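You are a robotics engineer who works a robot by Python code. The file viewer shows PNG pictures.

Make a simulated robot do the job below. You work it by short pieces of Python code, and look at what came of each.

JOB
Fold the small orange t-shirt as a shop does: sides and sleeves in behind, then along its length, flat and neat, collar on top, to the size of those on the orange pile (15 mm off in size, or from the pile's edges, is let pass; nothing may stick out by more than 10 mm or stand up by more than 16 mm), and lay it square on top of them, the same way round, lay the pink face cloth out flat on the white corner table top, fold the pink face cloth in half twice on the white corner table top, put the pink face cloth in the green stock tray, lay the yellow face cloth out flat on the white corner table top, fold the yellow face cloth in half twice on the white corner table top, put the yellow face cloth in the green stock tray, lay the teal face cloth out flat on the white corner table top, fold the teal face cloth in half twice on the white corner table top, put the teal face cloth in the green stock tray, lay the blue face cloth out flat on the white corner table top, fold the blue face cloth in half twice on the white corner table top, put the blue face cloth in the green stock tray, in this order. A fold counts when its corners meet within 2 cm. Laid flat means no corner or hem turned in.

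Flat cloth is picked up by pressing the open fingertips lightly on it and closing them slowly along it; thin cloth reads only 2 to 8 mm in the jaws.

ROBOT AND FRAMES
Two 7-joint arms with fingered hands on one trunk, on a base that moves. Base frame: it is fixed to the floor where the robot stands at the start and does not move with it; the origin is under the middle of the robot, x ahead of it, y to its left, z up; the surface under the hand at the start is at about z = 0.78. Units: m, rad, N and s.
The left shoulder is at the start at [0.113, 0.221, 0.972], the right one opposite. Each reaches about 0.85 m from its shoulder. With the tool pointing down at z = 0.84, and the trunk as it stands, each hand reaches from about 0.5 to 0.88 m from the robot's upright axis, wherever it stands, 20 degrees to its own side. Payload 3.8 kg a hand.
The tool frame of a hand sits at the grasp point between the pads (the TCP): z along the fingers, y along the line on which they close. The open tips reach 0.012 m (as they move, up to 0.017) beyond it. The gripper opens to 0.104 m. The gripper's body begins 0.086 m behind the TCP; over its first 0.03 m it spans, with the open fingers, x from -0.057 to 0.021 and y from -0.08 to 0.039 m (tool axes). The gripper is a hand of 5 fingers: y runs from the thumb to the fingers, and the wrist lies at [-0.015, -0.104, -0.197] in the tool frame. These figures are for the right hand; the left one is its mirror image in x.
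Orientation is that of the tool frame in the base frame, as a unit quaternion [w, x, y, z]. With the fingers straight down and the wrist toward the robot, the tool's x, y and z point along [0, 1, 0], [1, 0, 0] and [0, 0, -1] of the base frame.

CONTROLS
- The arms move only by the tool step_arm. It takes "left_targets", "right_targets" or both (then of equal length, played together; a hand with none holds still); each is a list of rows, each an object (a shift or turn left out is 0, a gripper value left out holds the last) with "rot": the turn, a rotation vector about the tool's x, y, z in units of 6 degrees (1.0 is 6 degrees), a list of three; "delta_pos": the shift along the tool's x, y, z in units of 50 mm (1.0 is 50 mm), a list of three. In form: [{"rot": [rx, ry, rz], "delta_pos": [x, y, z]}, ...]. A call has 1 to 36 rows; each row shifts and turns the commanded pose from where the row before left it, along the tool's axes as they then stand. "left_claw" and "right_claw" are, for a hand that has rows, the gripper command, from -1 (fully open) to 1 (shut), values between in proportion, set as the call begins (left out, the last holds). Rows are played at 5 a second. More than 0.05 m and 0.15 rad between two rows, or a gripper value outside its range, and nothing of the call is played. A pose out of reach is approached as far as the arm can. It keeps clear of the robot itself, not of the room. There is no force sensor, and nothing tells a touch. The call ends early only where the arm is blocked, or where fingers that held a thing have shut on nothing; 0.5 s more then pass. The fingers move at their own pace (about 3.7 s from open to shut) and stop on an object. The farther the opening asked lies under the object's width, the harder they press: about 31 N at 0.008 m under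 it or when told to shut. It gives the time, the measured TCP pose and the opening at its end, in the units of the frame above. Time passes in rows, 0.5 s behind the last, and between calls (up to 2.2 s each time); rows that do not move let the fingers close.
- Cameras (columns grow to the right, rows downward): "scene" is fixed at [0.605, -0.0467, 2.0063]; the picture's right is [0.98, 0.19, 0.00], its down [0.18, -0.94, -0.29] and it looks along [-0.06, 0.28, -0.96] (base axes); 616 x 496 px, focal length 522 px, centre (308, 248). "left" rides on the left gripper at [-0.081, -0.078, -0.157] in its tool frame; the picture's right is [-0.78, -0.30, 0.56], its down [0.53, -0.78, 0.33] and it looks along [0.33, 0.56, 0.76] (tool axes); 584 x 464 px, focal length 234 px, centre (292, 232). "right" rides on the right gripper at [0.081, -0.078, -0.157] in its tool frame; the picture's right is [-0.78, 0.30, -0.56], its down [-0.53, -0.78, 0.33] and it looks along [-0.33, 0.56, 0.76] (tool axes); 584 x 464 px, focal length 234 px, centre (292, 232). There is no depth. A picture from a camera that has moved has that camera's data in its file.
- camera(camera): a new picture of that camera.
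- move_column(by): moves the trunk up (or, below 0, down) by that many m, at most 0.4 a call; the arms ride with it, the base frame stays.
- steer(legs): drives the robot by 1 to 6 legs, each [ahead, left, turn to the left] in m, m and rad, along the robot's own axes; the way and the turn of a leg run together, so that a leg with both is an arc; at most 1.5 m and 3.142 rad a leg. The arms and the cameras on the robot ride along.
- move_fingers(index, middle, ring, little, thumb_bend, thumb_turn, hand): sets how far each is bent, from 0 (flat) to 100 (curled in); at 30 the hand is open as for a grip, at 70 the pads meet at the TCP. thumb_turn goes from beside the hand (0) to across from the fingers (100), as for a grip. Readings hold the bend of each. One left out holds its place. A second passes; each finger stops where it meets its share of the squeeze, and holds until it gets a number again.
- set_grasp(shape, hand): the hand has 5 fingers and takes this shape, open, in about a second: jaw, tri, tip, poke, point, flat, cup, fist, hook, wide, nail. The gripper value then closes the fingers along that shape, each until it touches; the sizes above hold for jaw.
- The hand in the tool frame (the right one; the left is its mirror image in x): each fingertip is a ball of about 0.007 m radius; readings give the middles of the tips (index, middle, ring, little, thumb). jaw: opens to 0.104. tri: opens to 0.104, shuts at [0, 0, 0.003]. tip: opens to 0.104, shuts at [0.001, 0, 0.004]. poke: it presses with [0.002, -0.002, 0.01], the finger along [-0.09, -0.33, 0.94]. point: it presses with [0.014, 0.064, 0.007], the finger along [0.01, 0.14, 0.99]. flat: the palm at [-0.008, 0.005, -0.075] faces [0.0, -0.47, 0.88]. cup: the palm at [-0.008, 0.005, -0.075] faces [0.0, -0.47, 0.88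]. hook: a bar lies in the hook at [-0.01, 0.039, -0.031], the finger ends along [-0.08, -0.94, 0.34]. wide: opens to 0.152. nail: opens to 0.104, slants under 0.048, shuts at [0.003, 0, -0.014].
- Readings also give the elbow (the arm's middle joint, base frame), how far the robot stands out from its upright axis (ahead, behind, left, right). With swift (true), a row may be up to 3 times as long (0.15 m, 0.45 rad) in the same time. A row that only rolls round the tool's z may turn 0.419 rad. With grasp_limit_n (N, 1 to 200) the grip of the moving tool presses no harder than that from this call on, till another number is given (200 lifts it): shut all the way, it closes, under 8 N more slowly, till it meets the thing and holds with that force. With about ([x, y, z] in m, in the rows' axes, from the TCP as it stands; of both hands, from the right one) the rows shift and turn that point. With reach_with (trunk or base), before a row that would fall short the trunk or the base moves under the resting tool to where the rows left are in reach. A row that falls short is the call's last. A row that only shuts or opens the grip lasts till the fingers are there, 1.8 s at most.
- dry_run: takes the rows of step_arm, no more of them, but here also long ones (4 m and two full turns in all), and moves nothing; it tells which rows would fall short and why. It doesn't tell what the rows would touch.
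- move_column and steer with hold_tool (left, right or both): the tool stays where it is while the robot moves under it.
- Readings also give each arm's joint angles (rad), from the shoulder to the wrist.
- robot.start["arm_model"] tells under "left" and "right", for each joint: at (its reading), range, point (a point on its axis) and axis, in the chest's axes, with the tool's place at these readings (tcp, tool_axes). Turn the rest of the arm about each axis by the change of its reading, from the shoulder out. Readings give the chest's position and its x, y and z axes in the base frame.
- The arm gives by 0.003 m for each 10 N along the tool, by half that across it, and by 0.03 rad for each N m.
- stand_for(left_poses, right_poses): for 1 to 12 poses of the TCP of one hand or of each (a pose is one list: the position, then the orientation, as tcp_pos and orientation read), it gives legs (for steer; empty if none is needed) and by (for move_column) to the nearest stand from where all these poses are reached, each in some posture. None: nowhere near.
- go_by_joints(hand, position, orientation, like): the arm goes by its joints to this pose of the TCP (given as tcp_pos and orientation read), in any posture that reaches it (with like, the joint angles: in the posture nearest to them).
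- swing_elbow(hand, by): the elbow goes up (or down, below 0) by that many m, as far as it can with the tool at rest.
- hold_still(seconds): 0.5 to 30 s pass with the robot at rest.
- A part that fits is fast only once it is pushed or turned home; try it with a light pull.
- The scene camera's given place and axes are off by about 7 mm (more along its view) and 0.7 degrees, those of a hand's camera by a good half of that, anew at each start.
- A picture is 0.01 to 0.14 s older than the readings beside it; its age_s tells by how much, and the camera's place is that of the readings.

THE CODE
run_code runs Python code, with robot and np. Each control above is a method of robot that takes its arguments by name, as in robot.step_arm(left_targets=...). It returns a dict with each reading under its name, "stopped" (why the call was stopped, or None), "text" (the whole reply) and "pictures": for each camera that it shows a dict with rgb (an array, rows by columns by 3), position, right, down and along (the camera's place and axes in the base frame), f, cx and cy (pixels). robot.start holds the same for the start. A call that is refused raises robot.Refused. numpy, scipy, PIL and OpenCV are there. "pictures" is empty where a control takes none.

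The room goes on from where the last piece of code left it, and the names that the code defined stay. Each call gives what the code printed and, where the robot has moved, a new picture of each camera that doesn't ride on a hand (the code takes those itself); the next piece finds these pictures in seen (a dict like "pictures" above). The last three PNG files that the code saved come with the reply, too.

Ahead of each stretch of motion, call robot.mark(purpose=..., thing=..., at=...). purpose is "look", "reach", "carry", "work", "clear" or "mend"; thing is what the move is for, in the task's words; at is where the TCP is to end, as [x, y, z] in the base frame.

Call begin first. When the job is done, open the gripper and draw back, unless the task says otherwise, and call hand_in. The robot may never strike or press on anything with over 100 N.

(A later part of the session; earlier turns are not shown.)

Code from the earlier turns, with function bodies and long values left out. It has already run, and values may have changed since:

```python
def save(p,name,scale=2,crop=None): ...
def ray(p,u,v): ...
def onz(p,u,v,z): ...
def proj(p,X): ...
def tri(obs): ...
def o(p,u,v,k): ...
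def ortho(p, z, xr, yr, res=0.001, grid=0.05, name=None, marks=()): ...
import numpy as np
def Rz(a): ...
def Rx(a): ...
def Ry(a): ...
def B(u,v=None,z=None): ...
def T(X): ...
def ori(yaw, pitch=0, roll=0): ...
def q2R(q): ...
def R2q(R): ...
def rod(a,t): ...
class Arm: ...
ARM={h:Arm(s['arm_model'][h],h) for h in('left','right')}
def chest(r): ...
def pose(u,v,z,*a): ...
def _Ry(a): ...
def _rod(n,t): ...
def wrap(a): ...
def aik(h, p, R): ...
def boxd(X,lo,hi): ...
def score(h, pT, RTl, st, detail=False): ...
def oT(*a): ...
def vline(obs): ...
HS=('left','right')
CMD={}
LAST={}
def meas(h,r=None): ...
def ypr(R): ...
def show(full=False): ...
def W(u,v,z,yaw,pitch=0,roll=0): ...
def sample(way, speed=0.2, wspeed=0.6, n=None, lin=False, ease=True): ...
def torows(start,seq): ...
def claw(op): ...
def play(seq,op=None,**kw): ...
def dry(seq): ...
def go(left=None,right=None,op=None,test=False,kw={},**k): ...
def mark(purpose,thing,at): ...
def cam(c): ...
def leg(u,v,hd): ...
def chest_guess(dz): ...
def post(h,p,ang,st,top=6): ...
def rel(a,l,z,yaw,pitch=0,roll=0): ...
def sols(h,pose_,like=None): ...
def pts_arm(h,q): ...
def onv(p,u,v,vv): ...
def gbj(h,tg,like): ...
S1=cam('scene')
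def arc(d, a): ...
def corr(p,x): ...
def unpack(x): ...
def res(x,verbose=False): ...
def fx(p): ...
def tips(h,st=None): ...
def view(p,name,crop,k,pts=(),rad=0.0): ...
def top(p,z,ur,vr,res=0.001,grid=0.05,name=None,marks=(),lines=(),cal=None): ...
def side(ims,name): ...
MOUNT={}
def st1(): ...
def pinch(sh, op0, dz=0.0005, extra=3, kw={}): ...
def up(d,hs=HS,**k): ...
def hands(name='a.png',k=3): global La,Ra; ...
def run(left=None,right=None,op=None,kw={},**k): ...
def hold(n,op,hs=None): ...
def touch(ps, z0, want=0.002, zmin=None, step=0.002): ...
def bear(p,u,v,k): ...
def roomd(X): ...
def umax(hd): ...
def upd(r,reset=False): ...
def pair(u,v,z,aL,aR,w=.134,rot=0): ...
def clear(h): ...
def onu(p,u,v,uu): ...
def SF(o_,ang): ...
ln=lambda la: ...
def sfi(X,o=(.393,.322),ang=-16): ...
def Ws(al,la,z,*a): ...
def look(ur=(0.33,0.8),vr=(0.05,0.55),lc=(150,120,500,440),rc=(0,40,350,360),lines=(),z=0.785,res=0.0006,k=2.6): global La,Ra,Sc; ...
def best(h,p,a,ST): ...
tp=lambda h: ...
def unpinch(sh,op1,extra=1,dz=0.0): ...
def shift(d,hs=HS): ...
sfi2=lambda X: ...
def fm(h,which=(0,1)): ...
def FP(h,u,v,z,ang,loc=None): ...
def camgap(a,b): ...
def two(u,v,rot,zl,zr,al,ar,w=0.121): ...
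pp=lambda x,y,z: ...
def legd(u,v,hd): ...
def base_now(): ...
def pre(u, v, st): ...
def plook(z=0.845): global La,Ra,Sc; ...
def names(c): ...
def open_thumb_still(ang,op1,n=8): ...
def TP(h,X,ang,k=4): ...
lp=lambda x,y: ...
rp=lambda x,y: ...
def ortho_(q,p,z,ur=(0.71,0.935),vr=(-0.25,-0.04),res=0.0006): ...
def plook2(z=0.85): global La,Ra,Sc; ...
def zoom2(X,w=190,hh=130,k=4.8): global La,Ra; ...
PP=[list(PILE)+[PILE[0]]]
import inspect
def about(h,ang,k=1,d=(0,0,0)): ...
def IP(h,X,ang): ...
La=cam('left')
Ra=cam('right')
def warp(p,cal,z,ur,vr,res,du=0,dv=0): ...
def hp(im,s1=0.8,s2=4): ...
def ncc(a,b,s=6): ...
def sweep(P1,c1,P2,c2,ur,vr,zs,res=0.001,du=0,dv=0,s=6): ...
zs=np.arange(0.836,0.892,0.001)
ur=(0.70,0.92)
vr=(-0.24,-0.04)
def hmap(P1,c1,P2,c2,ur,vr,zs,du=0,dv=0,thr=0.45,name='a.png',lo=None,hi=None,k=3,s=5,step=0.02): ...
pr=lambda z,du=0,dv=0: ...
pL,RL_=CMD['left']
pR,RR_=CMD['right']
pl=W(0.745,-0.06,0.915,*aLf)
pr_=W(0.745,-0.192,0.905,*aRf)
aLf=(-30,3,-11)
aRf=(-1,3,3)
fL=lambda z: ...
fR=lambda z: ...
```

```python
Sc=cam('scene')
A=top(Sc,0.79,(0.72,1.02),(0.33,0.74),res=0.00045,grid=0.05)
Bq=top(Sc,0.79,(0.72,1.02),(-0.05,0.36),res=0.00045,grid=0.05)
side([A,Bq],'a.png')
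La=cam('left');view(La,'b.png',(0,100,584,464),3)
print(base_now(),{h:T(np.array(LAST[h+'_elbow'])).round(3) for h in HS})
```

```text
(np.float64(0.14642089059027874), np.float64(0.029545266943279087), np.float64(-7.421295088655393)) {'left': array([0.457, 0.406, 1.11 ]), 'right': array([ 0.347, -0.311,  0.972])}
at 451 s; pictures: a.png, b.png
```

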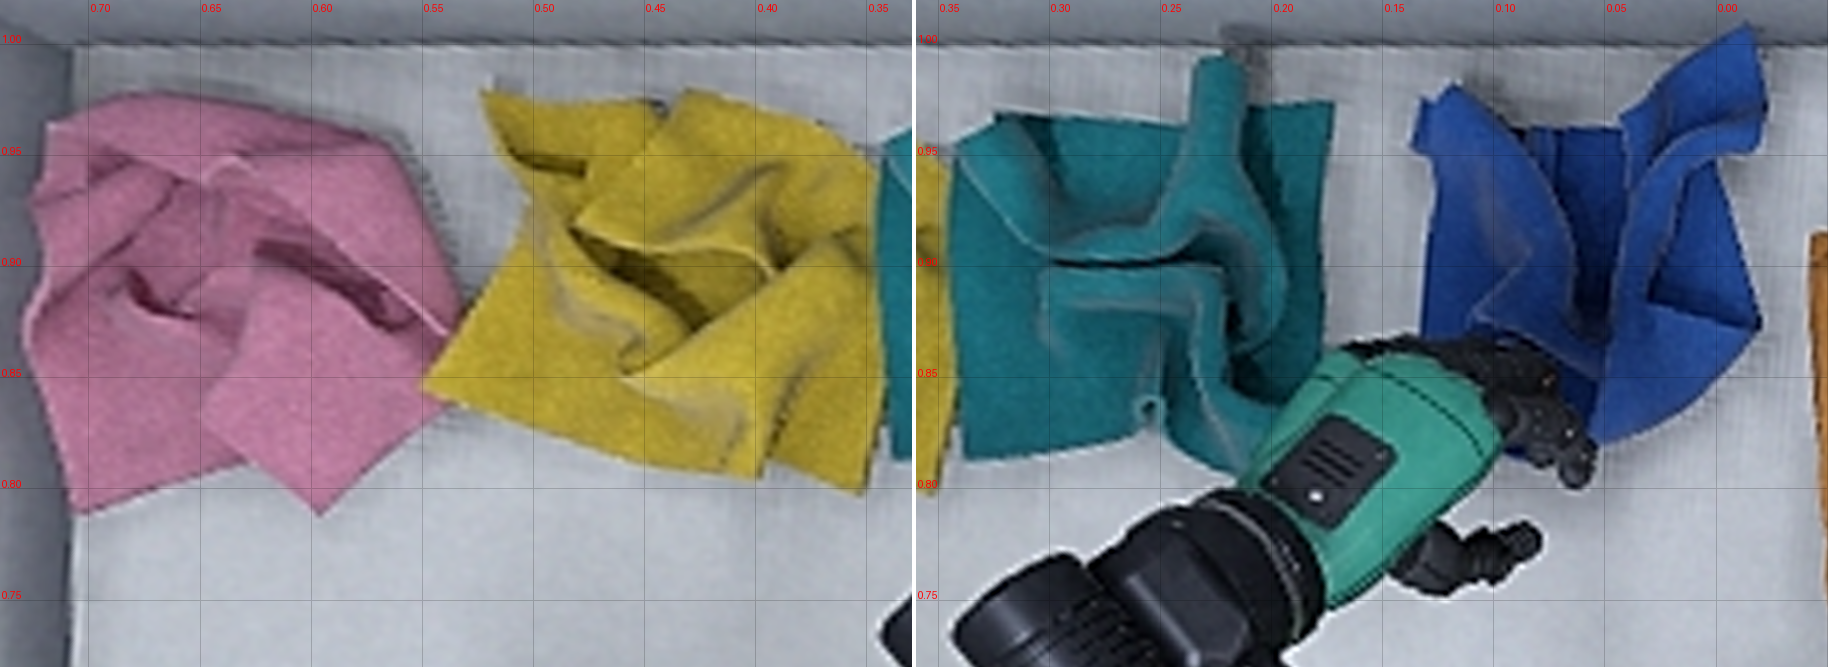

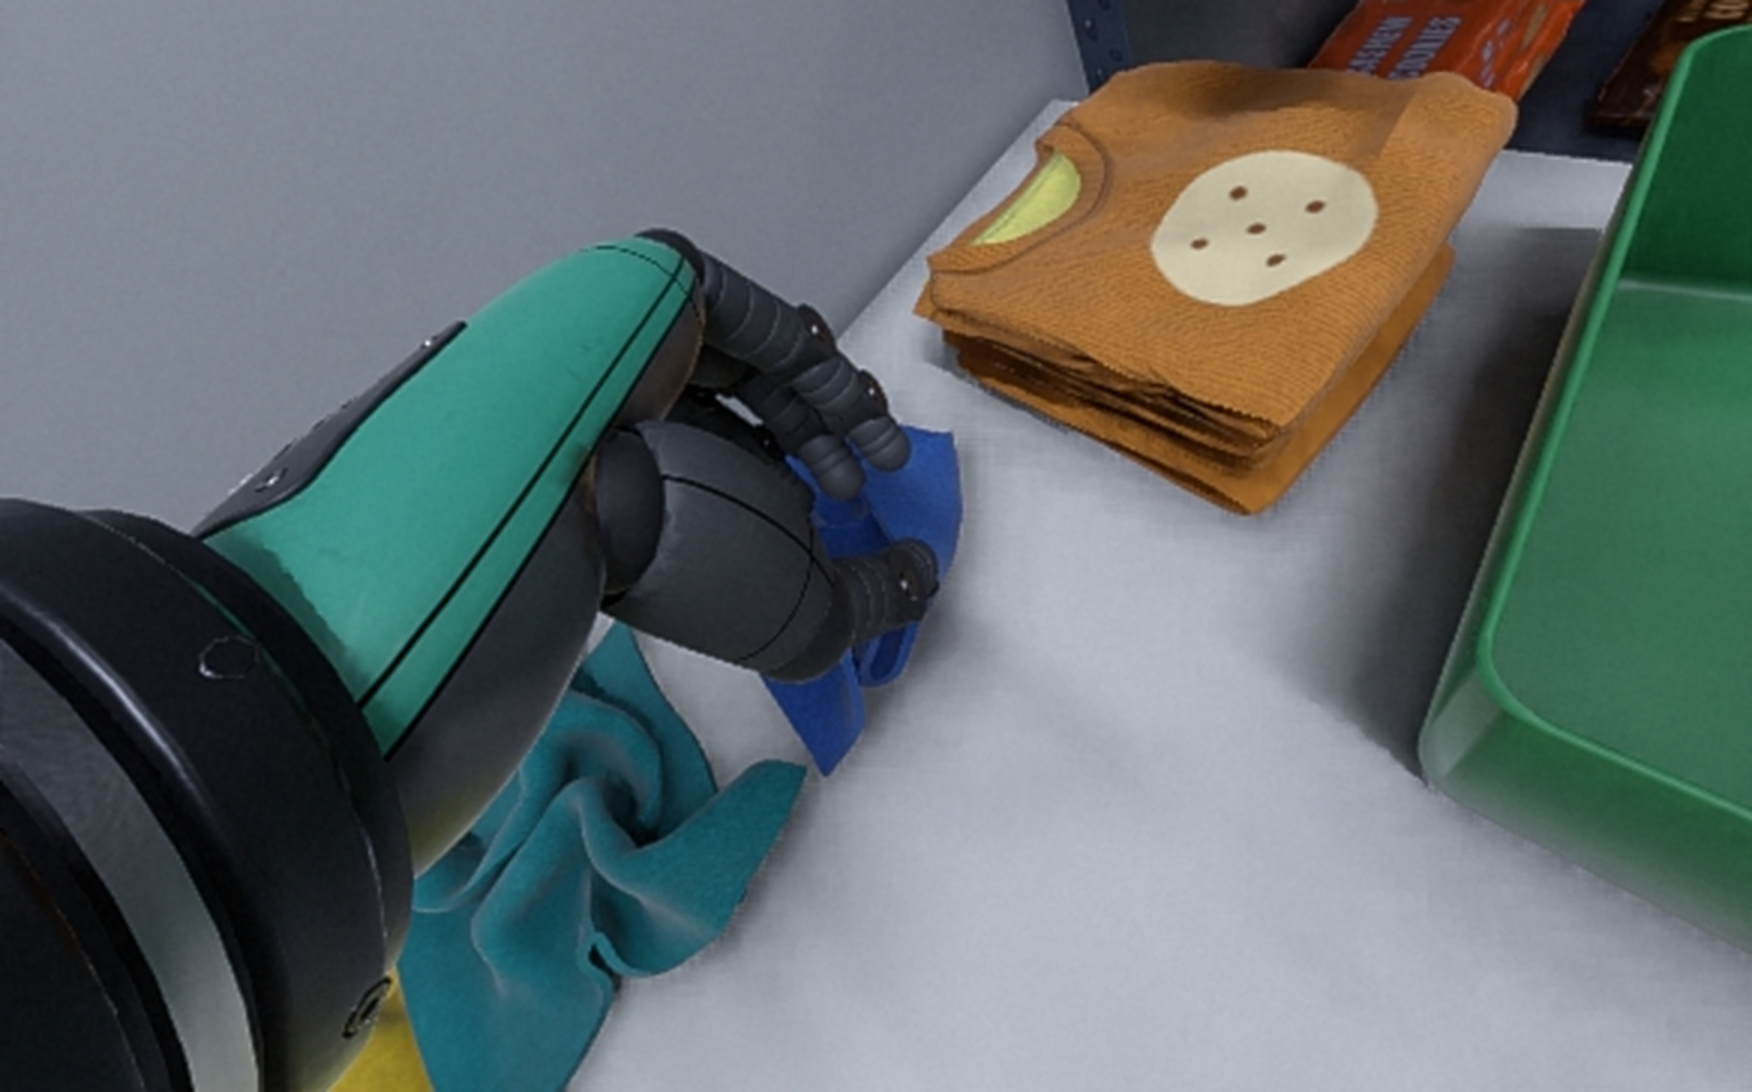

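```python
print({k:LAST[k] for k in LAST if k not in('pictures','text') and 'fingertips' not in k})
print([m for m in dir(ARM['left']) if not m.startswith('_')])
import dis
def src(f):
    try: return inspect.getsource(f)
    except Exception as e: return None
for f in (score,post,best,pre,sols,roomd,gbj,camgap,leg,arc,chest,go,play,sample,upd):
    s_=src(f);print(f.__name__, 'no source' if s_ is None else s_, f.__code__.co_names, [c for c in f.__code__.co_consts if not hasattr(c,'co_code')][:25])
```

```text
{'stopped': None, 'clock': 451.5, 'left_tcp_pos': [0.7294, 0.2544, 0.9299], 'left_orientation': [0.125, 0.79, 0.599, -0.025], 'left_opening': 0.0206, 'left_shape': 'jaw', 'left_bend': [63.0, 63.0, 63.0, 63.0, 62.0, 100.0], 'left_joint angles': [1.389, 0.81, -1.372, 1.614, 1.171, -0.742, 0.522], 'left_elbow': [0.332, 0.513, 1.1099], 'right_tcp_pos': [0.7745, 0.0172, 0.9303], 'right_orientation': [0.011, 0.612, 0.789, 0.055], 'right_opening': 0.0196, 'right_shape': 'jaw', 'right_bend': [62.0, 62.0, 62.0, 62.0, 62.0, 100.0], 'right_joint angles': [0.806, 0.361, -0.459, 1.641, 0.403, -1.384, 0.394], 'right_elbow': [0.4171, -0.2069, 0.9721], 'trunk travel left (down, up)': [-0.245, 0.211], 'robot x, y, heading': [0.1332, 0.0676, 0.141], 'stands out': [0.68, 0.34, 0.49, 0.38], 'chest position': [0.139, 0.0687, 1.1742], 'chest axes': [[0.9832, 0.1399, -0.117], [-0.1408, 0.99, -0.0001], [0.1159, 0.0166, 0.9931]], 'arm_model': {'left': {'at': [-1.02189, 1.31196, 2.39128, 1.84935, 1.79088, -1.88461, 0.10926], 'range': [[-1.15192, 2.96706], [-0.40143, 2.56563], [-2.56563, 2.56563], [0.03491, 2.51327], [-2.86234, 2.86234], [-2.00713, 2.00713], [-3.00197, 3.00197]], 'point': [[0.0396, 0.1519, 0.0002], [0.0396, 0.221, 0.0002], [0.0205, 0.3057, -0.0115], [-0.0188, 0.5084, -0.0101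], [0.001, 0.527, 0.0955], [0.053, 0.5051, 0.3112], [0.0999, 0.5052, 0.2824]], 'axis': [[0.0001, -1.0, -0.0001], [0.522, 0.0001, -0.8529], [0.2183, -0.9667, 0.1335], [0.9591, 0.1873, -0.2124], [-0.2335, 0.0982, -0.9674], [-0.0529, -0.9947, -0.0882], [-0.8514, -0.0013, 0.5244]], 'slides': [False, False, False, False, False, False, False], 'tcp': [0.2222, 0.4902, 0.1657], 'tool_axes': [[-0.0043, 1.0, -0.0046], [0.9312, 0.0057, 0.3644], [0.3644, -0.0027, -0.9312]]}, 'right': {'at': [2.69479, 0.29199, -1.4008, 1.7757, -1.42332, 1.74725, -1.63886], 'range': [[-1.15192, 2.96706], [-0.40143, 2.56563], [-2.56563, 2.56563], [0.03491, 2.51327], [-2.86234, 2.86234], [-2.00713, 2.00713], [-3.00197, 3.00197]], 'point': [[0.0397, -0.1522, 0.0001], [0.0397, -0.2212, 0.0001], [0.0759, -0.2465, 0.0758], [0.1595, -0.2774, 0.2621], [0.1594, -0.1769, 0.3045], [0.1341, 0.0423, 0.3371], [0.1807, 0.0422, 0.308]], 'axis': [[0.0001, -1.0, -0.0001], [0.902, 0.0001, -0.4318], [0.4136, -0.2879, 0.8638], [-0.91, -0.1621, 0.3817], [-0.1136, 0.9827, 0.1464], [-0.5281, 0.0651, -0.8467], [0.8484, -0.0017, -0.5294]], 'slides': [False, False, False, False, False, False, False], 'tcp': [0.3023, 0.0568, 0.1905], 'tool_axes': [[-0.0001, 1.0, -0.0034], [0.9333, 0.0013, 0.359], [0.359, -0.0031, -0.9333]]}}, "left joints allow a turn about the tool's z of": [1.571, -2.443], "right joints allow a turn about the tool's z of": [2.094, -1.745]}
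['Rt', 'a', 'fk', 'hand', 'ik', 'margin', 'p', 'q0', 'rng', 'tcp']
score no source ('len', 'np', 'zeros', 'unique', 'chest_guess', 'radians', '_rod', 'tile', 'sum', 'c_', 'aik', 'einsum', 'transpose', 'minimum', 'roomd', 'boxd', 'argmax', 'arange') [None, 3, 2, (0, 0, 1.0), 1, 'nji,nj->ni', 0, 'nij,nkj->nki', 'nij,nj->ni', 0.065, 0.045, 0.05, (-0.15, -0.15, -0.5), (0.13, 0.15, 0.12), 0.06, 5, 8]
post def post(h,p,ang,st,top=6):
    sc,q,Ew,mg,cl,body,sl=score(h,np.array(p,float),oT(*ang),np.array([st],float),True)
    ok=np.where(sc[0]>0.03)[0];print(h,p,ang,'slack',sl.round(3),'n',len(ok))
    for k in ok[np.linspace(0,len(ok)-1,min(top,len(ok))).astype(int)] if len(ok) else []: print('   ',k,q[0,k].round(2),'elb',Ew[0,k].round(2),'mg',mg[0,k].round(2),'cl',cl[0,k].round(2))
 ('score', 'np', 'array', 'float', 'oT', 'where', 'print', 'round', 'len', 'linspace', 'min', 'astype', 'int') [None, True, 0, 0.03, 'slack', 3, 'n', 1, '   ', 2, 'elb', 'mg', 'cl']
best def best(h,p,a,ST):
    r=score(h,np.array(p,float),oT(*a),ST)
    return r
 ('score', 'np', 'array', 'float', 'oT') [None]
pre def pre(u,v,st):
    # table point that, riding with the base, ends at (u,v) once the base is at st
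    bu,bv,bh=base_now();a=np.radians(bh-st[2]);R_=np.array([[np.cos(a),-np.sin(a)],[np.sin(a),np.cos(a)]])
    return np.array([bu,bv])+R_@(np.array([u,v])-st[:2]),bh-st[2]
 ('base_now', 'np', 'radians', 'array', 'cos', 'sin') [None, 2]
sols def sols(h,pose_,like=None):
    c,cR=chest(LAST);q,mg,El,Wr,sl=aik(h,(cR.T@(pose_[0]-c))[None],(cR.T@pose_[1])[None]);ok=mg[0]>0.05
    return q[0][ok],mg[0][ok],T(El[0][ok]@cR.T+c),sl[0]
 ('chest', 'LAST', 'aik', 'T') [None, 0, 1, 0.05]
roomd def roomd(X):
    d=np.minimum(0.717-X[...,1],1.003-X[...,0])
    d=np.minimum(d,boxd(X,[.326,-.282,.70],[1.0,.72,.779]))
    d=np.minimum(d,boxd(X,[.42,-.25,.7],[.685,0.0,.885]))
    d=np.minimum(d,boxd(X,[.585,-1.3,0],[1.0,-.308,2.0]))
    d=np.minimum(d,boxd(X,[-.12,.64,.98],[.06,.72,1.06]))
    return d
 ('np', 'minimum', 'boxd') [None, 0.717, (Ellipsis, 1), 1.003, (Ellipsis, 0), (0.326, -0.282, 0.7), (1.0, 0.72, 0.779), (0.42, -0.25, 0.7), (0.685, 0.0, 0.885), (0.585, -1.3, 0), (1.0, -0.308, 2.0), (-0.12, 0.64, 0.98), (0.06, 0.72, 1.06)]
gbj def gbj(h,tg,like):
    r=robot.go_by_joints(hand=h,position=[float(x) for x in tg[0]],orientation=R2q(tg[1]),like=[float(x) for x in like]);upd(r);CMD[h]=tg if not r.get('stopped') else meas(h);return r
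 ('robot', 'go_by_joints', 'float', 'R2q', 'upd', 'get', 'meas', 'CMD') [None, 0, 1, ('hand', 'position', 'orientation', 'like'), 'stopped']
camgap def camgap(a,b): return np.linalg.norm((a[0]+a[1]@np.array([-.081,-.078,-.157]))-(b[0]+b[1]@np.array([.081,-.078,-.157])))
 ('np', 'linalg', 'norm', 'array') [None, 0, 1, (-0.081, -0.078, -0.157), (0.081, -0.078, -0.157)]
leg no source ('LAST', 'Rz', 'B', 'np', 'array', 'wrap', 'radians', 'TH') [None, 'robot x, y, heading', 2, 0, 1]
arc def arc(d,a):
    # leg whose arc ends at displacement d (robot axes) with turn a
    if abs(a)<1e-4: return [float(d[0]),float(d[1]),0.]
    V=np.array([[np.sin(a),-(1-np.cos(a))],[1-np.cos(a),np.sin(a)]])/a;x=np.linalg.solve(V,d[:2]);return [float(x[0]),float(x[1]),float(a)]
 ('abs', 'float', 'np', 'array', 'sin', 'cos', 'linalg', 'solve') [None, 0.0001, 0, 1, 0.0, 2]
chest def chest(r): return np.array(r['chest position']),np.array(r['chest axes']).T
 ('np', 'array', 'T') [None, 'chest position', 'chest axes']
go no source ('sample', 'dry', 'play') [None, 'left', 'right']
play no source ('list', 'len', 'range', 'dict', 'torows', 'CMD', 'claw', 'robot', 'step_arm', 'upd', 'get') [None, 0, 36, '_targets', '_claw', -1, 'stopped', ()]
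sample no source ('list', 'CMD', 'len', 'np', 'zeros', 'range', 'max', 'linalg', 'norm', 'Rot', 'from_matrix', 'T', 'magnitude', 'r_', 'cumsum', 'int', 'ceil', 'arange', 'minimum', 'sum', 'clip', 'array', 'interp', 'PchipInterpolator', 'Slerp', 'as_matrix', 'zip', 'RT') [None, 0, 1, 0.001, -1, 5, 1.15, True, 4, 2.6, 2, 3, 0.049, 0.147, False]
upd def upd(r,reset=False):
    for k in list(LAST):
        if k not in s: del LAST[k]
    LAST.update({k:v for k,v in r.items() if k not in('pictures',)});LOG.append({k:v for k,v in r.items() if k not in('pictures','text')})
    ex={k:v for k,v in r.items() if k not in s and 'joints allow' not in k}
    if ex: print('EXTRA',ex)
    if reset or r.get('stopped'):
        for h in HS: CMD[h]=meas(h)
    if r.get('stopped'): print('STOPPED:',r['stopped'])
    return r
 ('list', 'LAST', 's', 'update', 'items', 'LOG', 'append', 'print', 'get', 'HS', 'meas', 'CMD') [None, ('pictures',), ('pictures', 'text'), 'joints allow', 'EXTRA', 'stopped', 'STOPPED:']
at 451 s; pictures: none, as the robot has not moved
```

```python
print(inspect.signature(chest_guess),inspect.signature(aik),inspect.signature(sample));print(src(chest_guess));print(S1)
dis.dis(score) if False else None
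for z_ in (1.10,1.174):
    try: print(chest_guess(z_))
    except Exception as e: print(e)
post('left',(0.77,0.05,0.93),(-32,10,-11),(0.146,0.03,-7.4,1.174))
```

```text
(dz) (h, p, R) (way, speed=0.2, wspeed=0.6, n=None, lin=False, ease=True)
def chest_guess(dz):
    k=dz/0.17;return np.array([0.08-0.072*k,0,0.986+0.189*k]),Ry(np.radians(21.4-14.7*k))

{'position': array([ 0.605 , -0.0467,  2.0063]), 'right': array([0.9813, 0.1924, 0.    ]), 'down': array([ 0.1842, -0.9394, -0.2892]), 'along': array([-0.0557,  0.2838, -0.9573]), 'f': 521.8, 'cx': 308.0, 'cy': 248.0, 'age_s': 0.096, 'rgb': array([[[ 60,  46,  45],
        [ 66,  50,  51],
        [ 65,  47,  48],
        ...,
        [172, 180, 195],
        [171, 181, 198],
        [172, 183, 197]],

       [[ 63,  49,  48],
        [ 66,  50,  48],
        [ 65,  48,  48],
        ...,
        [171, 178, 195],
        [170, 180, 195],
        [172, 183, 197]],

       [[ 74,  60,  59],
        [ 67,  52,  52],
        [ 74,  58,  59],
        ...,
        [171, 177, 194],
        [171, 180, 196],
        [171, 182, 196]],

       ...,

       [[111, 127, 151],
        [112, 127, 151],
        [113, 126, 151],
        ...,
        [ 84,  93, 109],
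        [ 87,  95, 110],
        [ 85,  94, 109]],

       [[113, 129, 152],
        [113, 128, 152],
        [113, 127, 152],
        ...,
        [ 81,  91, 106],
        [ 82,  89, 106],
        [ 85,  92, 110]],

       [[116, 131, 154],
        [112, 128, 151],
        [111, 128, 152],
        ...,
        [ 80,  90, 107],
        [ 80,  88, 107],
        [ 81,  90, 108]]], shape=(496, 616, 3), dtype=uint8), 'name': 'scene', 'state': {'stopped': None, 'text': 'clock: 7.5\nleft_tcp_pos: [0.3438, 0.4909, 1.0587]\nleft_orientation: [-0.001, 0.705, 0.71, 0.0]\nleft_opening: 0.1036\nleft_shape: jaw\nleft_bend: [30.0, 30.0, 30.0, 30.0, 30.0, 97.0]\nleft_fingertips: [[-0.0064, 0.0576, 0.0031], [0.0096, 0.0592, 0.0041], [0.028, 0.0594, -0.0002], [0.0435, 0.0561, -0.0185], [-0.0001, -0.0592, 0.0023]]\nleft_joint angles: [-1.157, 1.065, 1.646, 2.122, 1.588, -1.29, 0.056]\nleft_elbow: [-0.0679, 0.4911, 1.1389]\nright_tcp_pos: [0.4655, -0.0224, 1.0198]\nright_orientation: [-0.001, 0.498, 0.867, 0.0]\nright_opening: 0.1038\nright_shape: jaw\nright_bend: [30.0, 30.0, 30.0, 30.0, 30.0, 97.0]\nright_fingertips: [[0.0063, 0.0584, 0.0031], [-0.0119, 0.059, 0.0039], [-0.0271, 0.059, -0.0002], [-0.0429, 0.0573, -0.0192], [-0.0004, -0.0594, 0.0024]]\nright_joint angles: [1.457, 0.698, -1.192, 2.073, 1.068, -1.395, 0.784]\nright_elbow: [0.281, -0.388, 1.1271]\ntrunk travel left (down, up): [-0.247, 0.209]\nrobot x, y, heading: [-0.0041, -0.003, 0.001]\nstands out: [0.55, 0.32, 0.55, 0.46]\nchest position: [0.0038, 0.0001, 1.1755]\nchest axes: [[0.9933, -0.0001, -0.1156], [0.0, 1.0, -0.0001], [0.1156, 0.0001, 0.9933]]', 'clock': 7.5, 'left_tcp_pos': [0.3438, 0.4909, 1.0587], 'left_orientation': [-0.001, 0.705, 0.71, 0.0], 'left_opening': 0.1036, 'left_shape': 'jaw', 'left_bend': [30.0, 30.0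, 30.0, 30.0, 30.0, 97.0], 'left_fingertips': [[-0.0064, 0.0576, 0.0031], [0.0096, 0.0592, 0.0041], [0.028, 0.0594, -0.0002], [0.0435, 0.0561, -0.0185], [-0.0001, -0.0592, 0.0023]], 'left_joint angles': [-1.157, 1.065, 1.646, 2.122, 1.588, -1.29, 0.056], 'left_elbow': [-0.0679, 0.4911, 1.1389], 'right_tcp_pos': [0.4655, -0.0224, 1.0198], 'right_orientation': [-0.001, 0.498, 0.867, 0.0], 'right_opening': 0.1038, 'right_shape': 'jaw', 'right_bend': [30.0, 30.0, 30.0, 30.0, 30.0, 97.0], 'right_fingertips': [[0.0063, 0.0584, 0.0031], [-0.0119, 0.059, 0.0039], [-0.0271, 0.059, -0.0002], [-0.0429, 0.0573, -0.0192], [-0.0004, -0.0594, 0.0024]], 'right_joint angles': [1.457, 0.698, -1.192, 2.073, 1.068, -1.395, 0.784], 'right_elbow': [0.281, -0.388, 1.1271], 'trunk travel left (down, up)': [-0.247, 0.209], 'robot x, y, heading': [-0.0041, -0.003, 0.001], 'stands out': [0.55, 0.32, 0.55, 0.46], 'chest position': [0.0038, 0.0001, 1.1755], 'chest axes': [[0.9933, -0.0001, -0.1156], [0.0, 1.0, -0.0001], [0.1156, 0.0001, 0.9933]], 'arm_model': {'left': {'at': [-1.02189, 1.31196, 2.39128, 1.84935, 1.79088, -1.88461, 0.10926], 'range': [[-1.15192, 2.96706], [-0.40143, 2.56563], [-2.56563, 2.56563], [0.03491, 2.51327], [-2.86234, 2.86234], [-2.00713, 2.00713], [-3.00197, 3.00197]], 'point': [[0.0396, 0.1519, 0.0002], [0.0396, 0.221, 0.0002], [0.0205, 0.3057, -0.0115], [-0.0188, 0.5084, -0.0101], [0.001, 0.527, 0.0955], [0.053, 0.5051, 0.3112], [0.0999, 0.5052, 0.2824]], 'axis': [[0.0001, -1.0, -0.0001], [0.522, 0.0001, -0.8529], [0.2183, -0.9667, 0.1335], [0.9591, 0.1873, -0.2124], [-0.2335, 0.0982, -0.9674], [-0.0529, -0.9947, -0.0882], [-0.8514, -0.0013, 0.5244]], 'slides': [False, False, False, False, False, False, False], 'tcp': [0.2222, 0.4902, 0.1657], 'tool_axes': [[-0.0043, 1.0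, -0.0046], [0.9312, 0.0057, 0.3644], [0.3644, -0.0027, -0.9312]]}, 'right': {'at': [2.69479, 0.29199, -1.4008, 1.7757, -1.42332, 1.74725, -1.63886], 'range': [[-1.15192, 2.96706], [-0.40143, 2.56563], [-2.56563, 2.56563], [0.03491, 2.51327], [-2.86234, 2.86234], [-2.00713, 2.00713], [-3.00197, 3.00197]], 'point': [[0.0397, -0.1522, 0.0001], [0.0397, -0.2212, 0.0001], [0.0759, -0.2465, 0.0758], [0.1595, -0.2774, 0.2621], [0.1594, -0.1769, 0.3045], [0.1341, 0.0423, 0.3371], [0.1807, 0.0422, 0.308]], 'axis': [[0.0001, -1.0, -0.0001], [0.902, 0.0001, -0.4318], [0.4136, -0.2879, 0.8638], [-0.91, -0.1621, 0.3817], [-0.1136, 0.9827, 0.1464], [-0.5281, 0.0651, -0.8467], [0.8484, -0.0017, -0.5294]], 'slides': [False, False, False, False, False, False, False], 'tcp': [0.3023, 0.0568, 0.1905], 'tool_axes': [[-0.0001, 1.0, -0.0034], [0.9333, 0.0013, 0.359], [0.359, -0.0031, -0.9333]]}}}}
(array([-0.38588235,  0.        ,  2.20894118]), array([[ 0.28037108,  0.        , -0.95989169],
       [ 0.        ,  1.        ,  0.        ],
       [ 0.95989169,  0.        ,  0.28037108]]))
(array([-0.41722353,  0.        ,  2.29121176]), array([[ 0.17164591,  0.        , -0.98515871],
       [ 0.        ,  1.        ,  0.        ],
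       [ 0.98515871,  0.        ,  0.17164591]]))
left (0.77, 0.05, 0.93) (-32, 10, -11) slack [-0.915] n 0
at 451 s; pictures: none, as the robot has not moved
```

```python
def rng_(h,p,ang,st):
    sc,q,Ew,mg,cl,bd,sl=score(h,np.array(p,float),oT(*ang),np.array([st],float),True)
    ok=(mg[0]>0.05)&(q[0,:,0]>0.0)&(bd[0]>0) if np.ndim(bd)==2 else (mg[0]>0.05)
    ok&=(sl[0]>0)
    if not ok.any(): return '%s %s %s NONE slack %.3f'%(h[0],p,ang,sl[0])
    E=Ew[0][ok];return '%s %s %s slack %.3f n %d bestsc %.2f elb u %.2f..%.2f v %.2f..%.2f z %.2f..%.2f clear %.2f..%.2f'%(h[0],p,ang,sl[0],ok.sum(),sc[0][ok].max(),E[:,0].min(),E[:,0].max(),E[:,1].min(),E[:,1].max(),E[:,2].min(),E[:,2].max(),cl[0][ok].min(),cl[0][ok].max())
for st in ((0.09,0.22,0,0.17),(0.07,0.20,5,0.10)):
    print(st)
    for h,p,a in [('left',(0.74,0.40,1.10),(0,35,0)),('right',(0.74,0.14,1.10),(0,35,0)),('left',(0.49,0.40,0.80),(0,30,0)),('right',(0.49,0.14,0.80),(0,30,0)),
      ('left',(0.745,0.40,0.79),(0,0,0)),('right',(0.745,0.14,0.79),(0,0,0)),
      ('left',(0.61,0.14,0.79),(-85,0,0)),('left',(0.61,0.27,0.92),(-85,0,0)),('left',(0.61,0.40,0.79),(-85,0,0)),('right',(0.49,0.14,0.79),(85,0,0)),('right',(0.49,0.27,0.92),(85,0,0)),('right',(0.49,0.40,0.79),(85,0,0)),
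      ('left',(0.49,0.14,0.79),(-85,0,0)),('left',(0.49,0.40,0.79),(-85,0,0)),('right',(0.61,0.14,0.79),(85,0,0)),('right',(0.61,0.40,0.79),(85,0,0)),
      ('right',(0.55,0.26,0.79),(90,0,0)),('right',(0.62,-0.115,0.80),(7,15,0)),('right',(0.50,-0.13,1.05),(7,10,0))]:
        print('  ',rng_(h,p,a,st))
```

```text
(0.09, 0.22, 0, 0.17)
   l (0.74, 0.4, 1.1) (0, 35, 0) slack 0.217 n 37 bestsc 0.60 elb u 0.31..0.34 v 0.35..0.66 z 0.95..1.32 clear -0.01..0.13
   r (0.74, 0.14, 1.1) (0, 35, 0) slack 0.198 n 37 bestsc 0.68 elb u 0.32..0.38 v -0.16..0.09 z 0.96..1.36 clear 0.04..0.26
   l (0.49, 0.4, 0.8) (0, 30, 0) slack 0.321 n 16 bestsc -0.13 elb u 0.14..0.30 v 0.68..0.70 z 1.01..1.12 clear -0.05..-0.03
   r (0.49, 0.14, 0.8) (0, 30, 0) slack 0.297 n 25 bestsc 0.28 elb u 0.14..0.42 v -0.19..-0.09 z 0.93..1.14 clear 0.09..0.09
   l (0.745, 0.4, 0.79) (0, 0, 0) slack 0.087 n 48 bestsc 0.61 elb u 0.31..0.41 v 0.35..0.59 z 0.94..1.20 clear 0.07..0.12
   r (0.745, 0.14, 0.79) (0, 0, 0) slack 0.073 n 43 bestsc 0.56 elb u 0.31..0.43 v -0.08..0.09 z 0.95..1.18 clear 0.04..0.11
   l (0.61, 0.14, 0.79) (-85, 0, 0) slack 0.074 n 50 bestsc 0.59 elb u 0.31..0.43 v 0.35..0.49 z 0.95..1.19 clear 0.10..0.16
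   l (0.61, 0.27, 0.92) (-85, 0, 0) slack 0.137 n 47 bestsc 0.49 elb u 0.33..0.39 v 0.41..0.60 z 0.95..1.29 clear 0.05..0.13
   l (0.61, 0.4, 0.79) (-85, 0, 0) slack 0.106 n 56 bestsc 0.44 elb u 0.29..0.42 v 0.36..0.64 z 0.92..1.21 clear 0.01..0.16
   r (0.49, 0.14, 0.79) (85, 0, 0) slack 0.219 n 44 bestsc 0.29 elb u 0.19..0.37 v -0.22..0.01 z 0.88..1.21 clear 0.05..0.06
   r (0.49, 0.27, 0.92) (85, 0, 0) slack 0.224 n 48 bestsc 0.57 elb u 0.27..0.40 v -0.15..0.04 z 0.91..1.35 clear 0.05..0.23
   r (0.49, 0.4, 0.79) (85, 0, 0) slack 0.123 n 38 bestsc 0.54 elb u 0.26..0.43 v -0.02..0.09 z 0.92..1.23 clear 0.04..0.16
   l (0.49, 0.14, 0.79) (-85, 0, 0) slack 0.175 n 43 bestsc 0.60 elb u 0.24..0.43 v 0.42..0.55 z 0.89..1.24 clear 0.08..0.16
   l (0.49, 0.4, 0.79) (-85, 0, 0) slack 0.215 n 42 bestsc 0.39 elb u 0.18..0.31 v 0.46..0.70 z 0.88..1.20 clear -0.05..0.12
   r (0.61, 0.14, 0.79) (85, 0, 0) slack 0.109 n 52 bestsc 0.29 elb u 0.29..0.41 v -0.16..0.08 z 0.92..1.20 clear 0.03..0.06
   r (0.61, 0.4, 0.79) (85, 0, 0) slack 0.031 n 44 bestsc 0.25 elb u 0.34..0.42 v 0.05..0.11 z 0.99..1.16 clear 0.09..0.16
   r (0.55, 0.26, 0.79) (90, 0, 0) slack 0.132 n 47 bestsc 0.62 elb u 0.26..0.43 v -0.11..0.05 z 0.91..1.21 clear 0.05..0.14
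   r (0.62, -0.115, 0.8) (7, 15, 0) slack 0.203 n 37 bestsc 0.14 elb u 0.14..0.42 v -0.28..0.07 z 0.88..1.21 clear 0.03..0.03
   r (0.5, -0.13, 1.05) (7, 10, 0) slack 0.338 n 36 bestsc 0.13 elb u 0.06..0.26 v -0.29..0.07 z 0.93..1.43 clear 0.12..0.21
(0.07, 0.2, 5, 0.1)
   l (0.74, 0.4, 1.1) (0, 35, 0) slack 0.193 n 41 bestsc 0.53 elb u 0.28..0.37 v 0.37..0.65 z 0.92..1.28 clear 0.01..0.11
   r (0.74, 0.14, 1.1) (0, 35, 0) slack 0.206 n 40 bestsc 0.65 elb u 0.34..0.43 v -0.17..0.10 z 0.92..1.31 clear -0.02..0.25
   l (0.49, 0.4, 0.8) (0, 30, 0) NONE slack 0.379
   r (0.49, 0.14, 0.8) (0, 30, 0) NONE slack 0.365
   l (0.745, 0.4, 0.79) (0, 0, 0) slack 0.099 n 45 bestsc 0.48 elb u 0.33..0.39 v 0.37..0.59 z 0.88..1.16 clear 0.03..0.12
   r (0.745, 0.14, 0.79) (0, 0, 0) slack 0.117 n 42 bestsc 0.54 elb u 0.34..0.44 v -0.12..0.08 z 0.86..1.17 clear -0.03..0.11
   l (0.61, 0.14, 0.79) (-85, 0, 0) slack 0.091 n 49 bestsc 0.65 elb u 0.32..0.42 v 0.34..0.50 z 0.88..1.17 clear 0.04..0.16
   l (0.61, 0.27, 0.92) (-85, 0, 0) slack 0.130 n 42 bestsc 0.46 elb u 0.35..0.37 v 0.45..0.59 z 0.92..1.25 clear 0.06..0.13
   l (0.61, 0.4, 0.79) (-85, 0, 0) slack 0.117 n 43 bestsc 0.35 elb u 0.30..0.35 v 0.48..0.64 z 0.87..1.16 clear 0.01..0.07
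   r (0.49, 0.14, 0.79) (85, 0, 0) slack 0.274 n 40 bestsc 0.29 elb u 0.23..0.37 v -0.25..-0.03 z 0.80..1.17 clear 0.01..0.06
   r (0.49, 0.27, 0.92) (85, 0, 0) slack 0.246 n 31 bestsc 0.48 elb u 0.36..0.42 v -0.16..0.00 z 0.87..1.30 clear -0.03..0.23
   r (0.49, 0.4, 0.79) (85, 0, 0) slack 0.160 n 37 bestsc 0.60 elb u 0.28..0.46 v -0.03..0.10 z 0.84..1.23 clear -0.03..0.16
   l (0.49, 0.14, 0.79) (-85, 0, 0) slack 0.199 n 51 bestsc 0.58 elb u 0.24..0.40 v 0.37..0.55 z 0.82..1.23 clear 0.01..0.16
   l (0.49, 0.4, 0.79) (-85, 0, 0) slack 0.232 n 34 bestsc 0.29 elb u 0.21..0.27 v 0.53..0.70 z 0.83..1.15 clear -0.04..0.07
   r (0.61, 0.14, 0.79) (85, 0, 0) slack 0.159 n 48 bestsc 0.29 elb u 0.32..0.41 v -0.20..0.03 z 0.84..1.18 clear -0.01..0.06
   r (0.61, 0.4, 0.79) (85, 0, 0) slack 0.068 n 46 bestsc 0.49 elb u 0.36..0.46 v 0.01..0.10 z 0.90..1.15 clear 0.00..0.16
   r (0.55, 0.26, 0.79) (90, 0, 0) slack 0.177 n 53 bestsc 0.56 elb u 0.28..0.44 v -0.14..0.10 z 0.83..1.21 clear -0.02..0.14
   r (0.62, -0.115, 0.8) (7, 15, 0) slack 0.266 n 27 bestsc 0.14 elb u 0.16..0.42 v -0.30..0.08 z 0.80..1.21 clear 0.01..0.03
   r (0.5, -0.13, 1.05) (7, 10, 0) slack 0.338 n 28 bestsc 0.13 elb u 0.04..0.23 v -0.30..-0.22 z 0.94..1.25 clear 0.12..0.21
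at 451 s; pictures: none, as the robot has not moved
```

```python
def keyposes(cu,cv,L=0.28):
    a=L/2-0.012;un,uf=cu-a,cu+a;vl,vr_=cv+a,cv-a;um=cu-0.02
    return [('left',(uf,vl,1.10),(0,35,0)),('right',(uf,vr_,1.10),(0,35,0)),('left',(un,vl,0.80),(0,30,0)),('right',(un,vr_,0.80),(0,30,0)),
      ('left',(uf,vl,0.79),(0,0,0)),('right',(uf,vr_,0.79),(0,0,0)),
      ('left',(um,vr_,0.79),(-85,0,0)),('left',(um,vl,0.79),(-85,0,0)),('right',(un,vr_,0.79),(85,0,0)),('right',(un,vl,0.79),(85,0,0)),
      ('right',(cu-0.07,cv,0.79),(90,0,0)),('right',(0.62,-0.115,0.80),(7,15,0)),('right',(0.50,-0.13,1.0),(7,10,0))]
def evalst(KP,ST):
    ST=np.array(ST,float);bestm=np.full(len(ST),9.);worst=np.full(len(ST),9.);slk=np.full(len(ST),9.)
    for h,p,ang in KP:
        sc,q,Ew,mg,cl,bd,sl=score(h,np.array(p,float),oT(*ang),ST,True)
        ok=(mg>0.05)&(q[...,0]>0)&(sl[:,None]>0)
        if np.ndim(bd)==2: ok&=bd>0
        bestm=np.minimum(bestm,np.where(ok,mg,-1).max(1));slk=np.minimum(slk,sl)
        if h=='left': worst=np.minimum(worst,np.where(ok,0.717-0.065-Ew[...,1],9).min(1))
    return bestm,worst,slk
ST=[(u_,v_,hd,dz) for u_ in (0.03,0.06,0.09,0.12) for v_ in (0.10,0.13,0.16,0.19) for hd in (0,8,16) for dz in (0.17,)]
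for cu,cv in ((0.62,0.24),(0.62,0.28)):
    bm,wo,sl=evalst(keyposes(cu,cv),ST);print(cu,cv)
    for i in np.argsort(-np.minimum(np.minimum(bm/5,wo+0.02),sl))[:8]: print('  ',ST[i],bm[i].round(2),wo[i].round(3),sl[i].round(3))
print([(hd,umax(hd)) for hd in (0,10,20,30,40)])
```

```text
0.62 0.24
   (0.06, 0.16, 0, 0.17) 0.1 0.005 0.034
   (0.03, 0.19, 0, 0.17) 0.25 -0.006 0.014
   (0.06, 0.13, 0, 0.17) 0.07 0.025 0.026
   (0.06, 0.19, 8, 0.17) 0.06 -0.008 0.026
   (0.06, 0.19, 0, 0.17) 0.14 -0.012 0.042
   (0.03, 0.16, 0, 0.17) 0.2 0.01 0.007
   (0.03, 0.13, 0, 0.17) -1.0 0.03 -0.001
   (0.03, 0.1, 0, 0.17) -1.0 0.052 -0.011
0.62 0.28
   (0.06, 0.16, 0, 0.17) 0.1 -0.008 0.022
   (0.06, 0.13, 0, 0.17) 0.07 0.016 0.012
   (0.03, 0.19, 0, 0.17) 0.25 -0.023 0.004
   (0.06, 0.19, 8, 0.17) 0.06 -0.026 0.026
   (0.06, 0.19, 0, 0.17) 0.14 -0.029 0.032
   (0.03, 0.13, 8, 0.17) -1.0 0.022 -0.006
   (0.03, 0.1, 0, 0.17) -1.0 0.045 -0.026
   (0.03, 0.1, 8, 0.17) -1.0 0.046 -0.01
[(0, np.float64(0.16099999999999998)), (10, np.float64(0.13968441059325526)), (20, np.float64(0.12327031374100753)), (30, np.float64(0.11225644347017857)), (40, np.float64(0.10697745065566025))]
at 451 s; pictures: none, as the robot has not moved
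```

```python
STs=np.array([(u_,v_,hd,dz) for hd in (0,10,20,30,40,50) for u_ in (0.06,0.09,float(umax(hd))-0.01) for v_ in (0.14,0.18,0.22,0.26,0.30) for dz in (0.17,0.10)],float)
def ev1(h,p,ang,ST):
    sc,q,Ew,mg,cl,bd,sl=score(h,np.array(p,float),oT(*ang),ST,True)
    ok=(mg>0.05)&(q[...,0]>0)&(sl[:,None]>0)&(bd>0 if np.ndim(bd)==2 else True)
    return np.where(ok,mg,-1).max(1),np.where(ok,cl,9).min(1),np.where(ok,cl,-9).max(1),sl
for ang in ((20,15,0),(35,15,0),(35,28,0),(50,20,0)):
    m,cw,cb,sl=ev1('right',(0.80,0.597,0.795),ang,STs);ok=(m>0.2)&(sl>0.015)
    i=np.where(ok)[0];lsh=STs[i,1]+0.221*np.cos(np.radians(STs[i,2]))+0.05*np.sin(np.radians(STs[i,2]))
    print('right',ang,ok.sum())
    for k in i[np.argsort(lsh)[:4]]: print('    ',STs[k].round(3),m[k].round(2),sl[k].round(3))
for p,ang in (((0.80,0.597,0.795),(10,15,0)),((0.80,0.675,0.795),(60,30,0)),((0.80,0.68,0.795),(75,30,0))):
    m,cw,cb,sl=ev1('left',p,ang,STs);ok=(m>0.2)&(sl>0.015);i=np.where(ok)[0];print('left',p,ang,ok.sum())
    for k in i[np.argsort(-cw[i])[:4]]: print('    ',STs[k].round(3),m[k].round(2),sl[k].round(3),cw[k].round(3),cb[k].round(3))
```

```text
right (20, 15, 0) 43
     [ 0.09  0.14 50.    0.1 ] 0.62 0.017
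     [ 0.098  0.14  50.     0.1  ] 0.67 0.021
     [ 0.09  0.18 50.    0.1 ] 0.9 0.047
     [ 0.06  0.18 50.    0.1 ] 0.76 0.028
right (35, 15, 0) 47
     [ 0.09  0.14 50.    0.1 ] 0.76 0.029
     [ 0.098  0.14  50.     0.1  ] 0.81 0.034
     [ 0.09  0.18 50.    0.1 ] 1.01 0.058
     [ 0.06  0.18 50.    0.1 ] 0.85 0.037
right (35, 28, 0) 62
     [ 0.09  0.14 50.    0.1 ] 0.92 0.05
     [ 0.098  0.14  50.     0.1  ] 0.93 0.054
     [ 0.06  0.14 50.    0.1 ] 0.79 0.031
     [ 0.097  0.14  40.     0.1  ] 0.54 0.016
right (50, 20, 0) 54
     [ 0.06  0.14 50.    0.1 ] 0.63 0.018
     [ 0.09  0.14 50.    0.1 ] 0.86 0.038
     [ 0.098  0.14  50.     0.1  ] 0.91 0.044
     [ 0.06  0.18 50.    0.1 ] 0.91 0.044
left (0.8, 0.597, 0.795) (10, 15, 0) 62
     [0.09 0.14 0.   0.17] 0.74 0.026 0.082 0.082
     [ 0.06  0.14 10.    0.1 ] 0.63 0.017 0.082 0.082
     [ 0.113  0.14  20.     0.1  ] 0.77 0.03 0.082 0.082
     [ 0.13  0.14 10.    0.17] 0.76 0.028 0.082 0.082
left (0.8, 0.675, 0.795) (60, 30, 0) 29
     [0.06 0.14 0.   0.1 ] 0.64 0.019 0.085 0.085
     [0.151 0.14  0.    0.17 ] 0.91 0.044 0.085 0.085
     [ 0.09  0.18 10.    0.1 ] 0.67 0.021 0.085 0.085
     [ 0.09  0.22 10.    0.1 ] 0.74 0.027 0.077 0.085
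left (0.8, 0.68, 0.795) (75, 30, 0) 17
     [0.09 0.18 0.   0.1 ] 0.63 0.018 0.085 0.085
     [0.151 0.18  0.    0.17 ] 0.63 0.018 0.085 0.085
     [0.151 0.22  0.    0.17 ] 0.67 0.023 0.085 0.085
     [ 0.13  0.18 10.    0.1 ] 0.65 0.019 0.085 0.085
at 451 s; pictures: none, as the robot has not moved
```

```python
STs=np.array([(float(umax(hd))-0.008,v_,hd,dz) for hd in (20,25,30,35,40,45) for v_ in (0.15,0.18,0.21,0.24) for dz in (0.17,0.12)],float)
R_={}
for ang in ((35,10,0),(35,20,0),(45,28,0)):
    R_[ang]=ev1('right',(0.80,0.597,0.795),ang,STs)
for i,st in enumerate(STs):
    if max(R_[a][3][i] for a in R_)>0.0: print(st.round(3),[ (round(R_[a][3][i],3)) for a in R_])
def Wb(st,x,y):
    a=np.radians(st[2]);return st[0]+x*np.cos(a)-y*np.sin(a),st[1]+x*np.sin(a)+y*np.cos(a)
st=(0.10,0.19,38,0.17)
for x,y,z,yw,pt in ((0.45,0.12,0.98,-20,10),(0.5,0.15,0.98,-10,10),(0.52,0.12,1.0,-20,15),(0.40,0.10,0.95,0,0)):
    u_,v_=Wb(st,x,y);print(rng_('left',(round(u_,3),round(v_,3),z),(yw+st[2],pt,0),st))
```

```text
[ 0.115  0.24  20.     0.12 ] [np.float64(-0.024), np.float64(-0.003), np.float64(0.008)]
[ 0.109  0.21  25.     0.12 ] [np.float64(-0.029), np.float64(-0.009), np.float64(0.003)]
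[ 0.109  0.24  25.     0.12 ] [np.float64(-0.008), np.float64(0.012), np.float64(0.023)]
[ 0.104  0.21  30.     0.12 ] [np.float64(-0.013), np.float64(0.008), np.float64(0.019)]
[ 0.104  0.24  30.     0.12 ] [np.float64(0.008), np.float64(0.028), np.float64(0.039)]
[ 0.101  0.18  35.     0.12 ] [np.float64(-0.017), np.float64(0.003), np.float64(0.016)]
[ 0.101  0.21  35.     0.12 ] [np.float64(0.004), np.float64(0.025), np.float64(0.036)]
[ 0.101  0.24  35.     0.17 ] [np.float64(-0.01), np.float64(0.007), np.float64(0.014)]
[ 0.101  0.24  35.     0.12 ] [np.float64(0.025), np.float64(0.045), np.float64(0.055)]
[ 0.099  0.15  40.     0.12 ] [np.float64(-0.021), np.float64(-0.001), np.float64(0.013)]
[ 0.099  0.18  40.     0.12 ] [np.float64(0.001), np.float64(0.021), np.float64(0.033)]
[ 0.099  0.21  40.     0.17 ] [np.float64(-0.013), np.float64(0.004), np.float64(0.012)]
[ 0.099  0.21  40.     0.12 ] [np.float64(0.023), np.float64(0.043), np.float64(0.053)]
[ 0.099  0.24  40.     0.17 ] [np.float64(0.007), np.float64(0.024), np.float64(0.031)]
[ 0.099  0.24  40.     0.12 ] [np.float64(0.043), np.float64(0.063), np.float64(0.072)]
[ 0.099  0.15  45.     0.12 ] [np.float64(-0.002), np.float64(0.018), np.float64(0.031)]
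[ 0.099  0.18  45.     0.17 ] [np.float64(-0.016), np.float64(0.001), np.float64(0.01)]
[ 0.099  0.18  45.     0.12 ] [np.float64(0.02), np.float64(0.04), np.float64(0.052)]
[ 0.099  0.21  45.     0.17 ] [np.float64(0.005), np.float64(0.022), np.float64(0.03)]
[ 0.099  0.21  45.     0.12 ] [np.float64(0.041), np.float64(0.061), np.float64(0.071)]
[ 0.099  0.24  45.     0.17 ] [np.float64(0.025), np.float64(0.042), np.float64(0.048)]
[ 0.099  0.24  45.     0.12 ] [np.float64(0.062), np.float64(0.081), np.float64(0.09)]
l (np.float64(0.381), np.float64(0.562), 0.98) (18, 10, 0) slack 0.340 n 38 bestsc 0.12 elb u -0.05..0.08 v 0.43..0.68 z 0.89..1.30 clear -0.08..0.13
l (np.float64(0.402), np.float64(0.616), 0.98) (28, 10, 0) slack 0.300 n 37 bestsc 0.27 elb u -0.03..0.10 v 0.45..0.68 z 0.90..1.29 clear -0.08..0.10
l (np.float64(0.436), np.float64(0.605), 1.0) (18, 15, 0) slack 0.286 n 39 bestsc 0.32 elb u -0.02..0.14 v 0.41..0.69 z 0.91..1.30 clear -0.08..0.09
l (np.float64(0.354), np.float64(0.515), 0.95) (38, 0, 0) slack 0.351 n 33 bestsc 0.08 elb u 0.02..0.06 v 0.58..0.69 z 0.95..1.36 clear -0.08..0.04
at 451 s; pictures: none, as the robot has not moved
```

```python
for st in ((0.10,0.15,3,0.17),(0.08,0.15,0,0.17),(0.06,0.15,0,0.17)):
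    print(st,[ev1('left',(0.80,0.597,0.79),a,np.array([st]))[3].round(3) for a in ((10,5,0),(10,15,0),(15,25,0))])
mark('reach','pink face cloth',W(0.80,0.597,0.80,10,10))
d,a=leg(0.11,0.15,3);upd(robot.steer(legs=[arc(d,a)]),True)
print(base_now(),{h:(T(CMD[h][0]).round(3),T(np.array(LAST[h+'_elbow'])).round(3)) for h in HS})
```

```text
(0.1, 0.15, 3, 0.17) [array([0.007]), array([0.027]), array([0.043])]
(0.08, 0.15, 0, 0.17) [array([-0.001]), array([0.019]), array([0.035])]
(0.06, 0.15, 0, 0.17) [array([-0.019]), array([0.002]), array([0.018])]
(np.float64(0.11215100743805864), np.float64(0.1458328204850627), np.float64(2.7200578851601804)) {'left': (array([0.721, 0.28 , 0.929]), array([0.347, 0.573, 1.11 ])), 'right': (array([0.744, 0.04 , 0.929]), array([ 0.367, -0.153,  0.971]))}
at 454 s; pictures: scene
```

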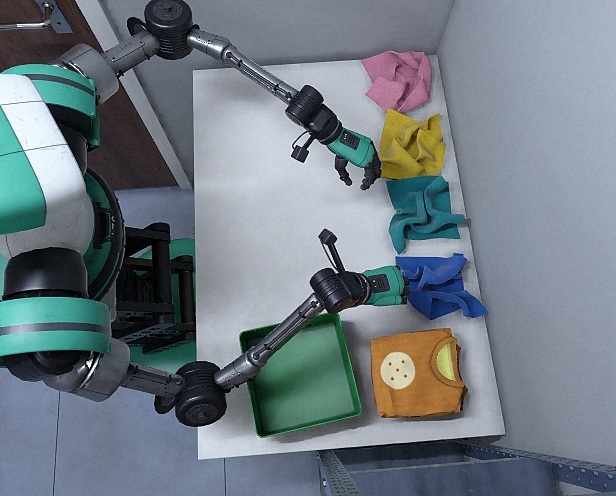

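```python
Sc=cam('scene');La=cam('left');Ra=cam('right');PIC={'L0':La,'R0':Ra}
top(Sc,0.85,(0.68,0.96),(-0.27,-0.01),res=0.0004,grid=0.02,name='c.png',lines=[[(u_-0.009,v_) for u_,v_ in PP[0]]])
side([view(La,'b.png',(0,0,584,464),1.6),view(Ra,'b.png',(0,0,584,464),1.6)],'b.png')
```

```text
at 454 s; pictures: c.png, b.png
```

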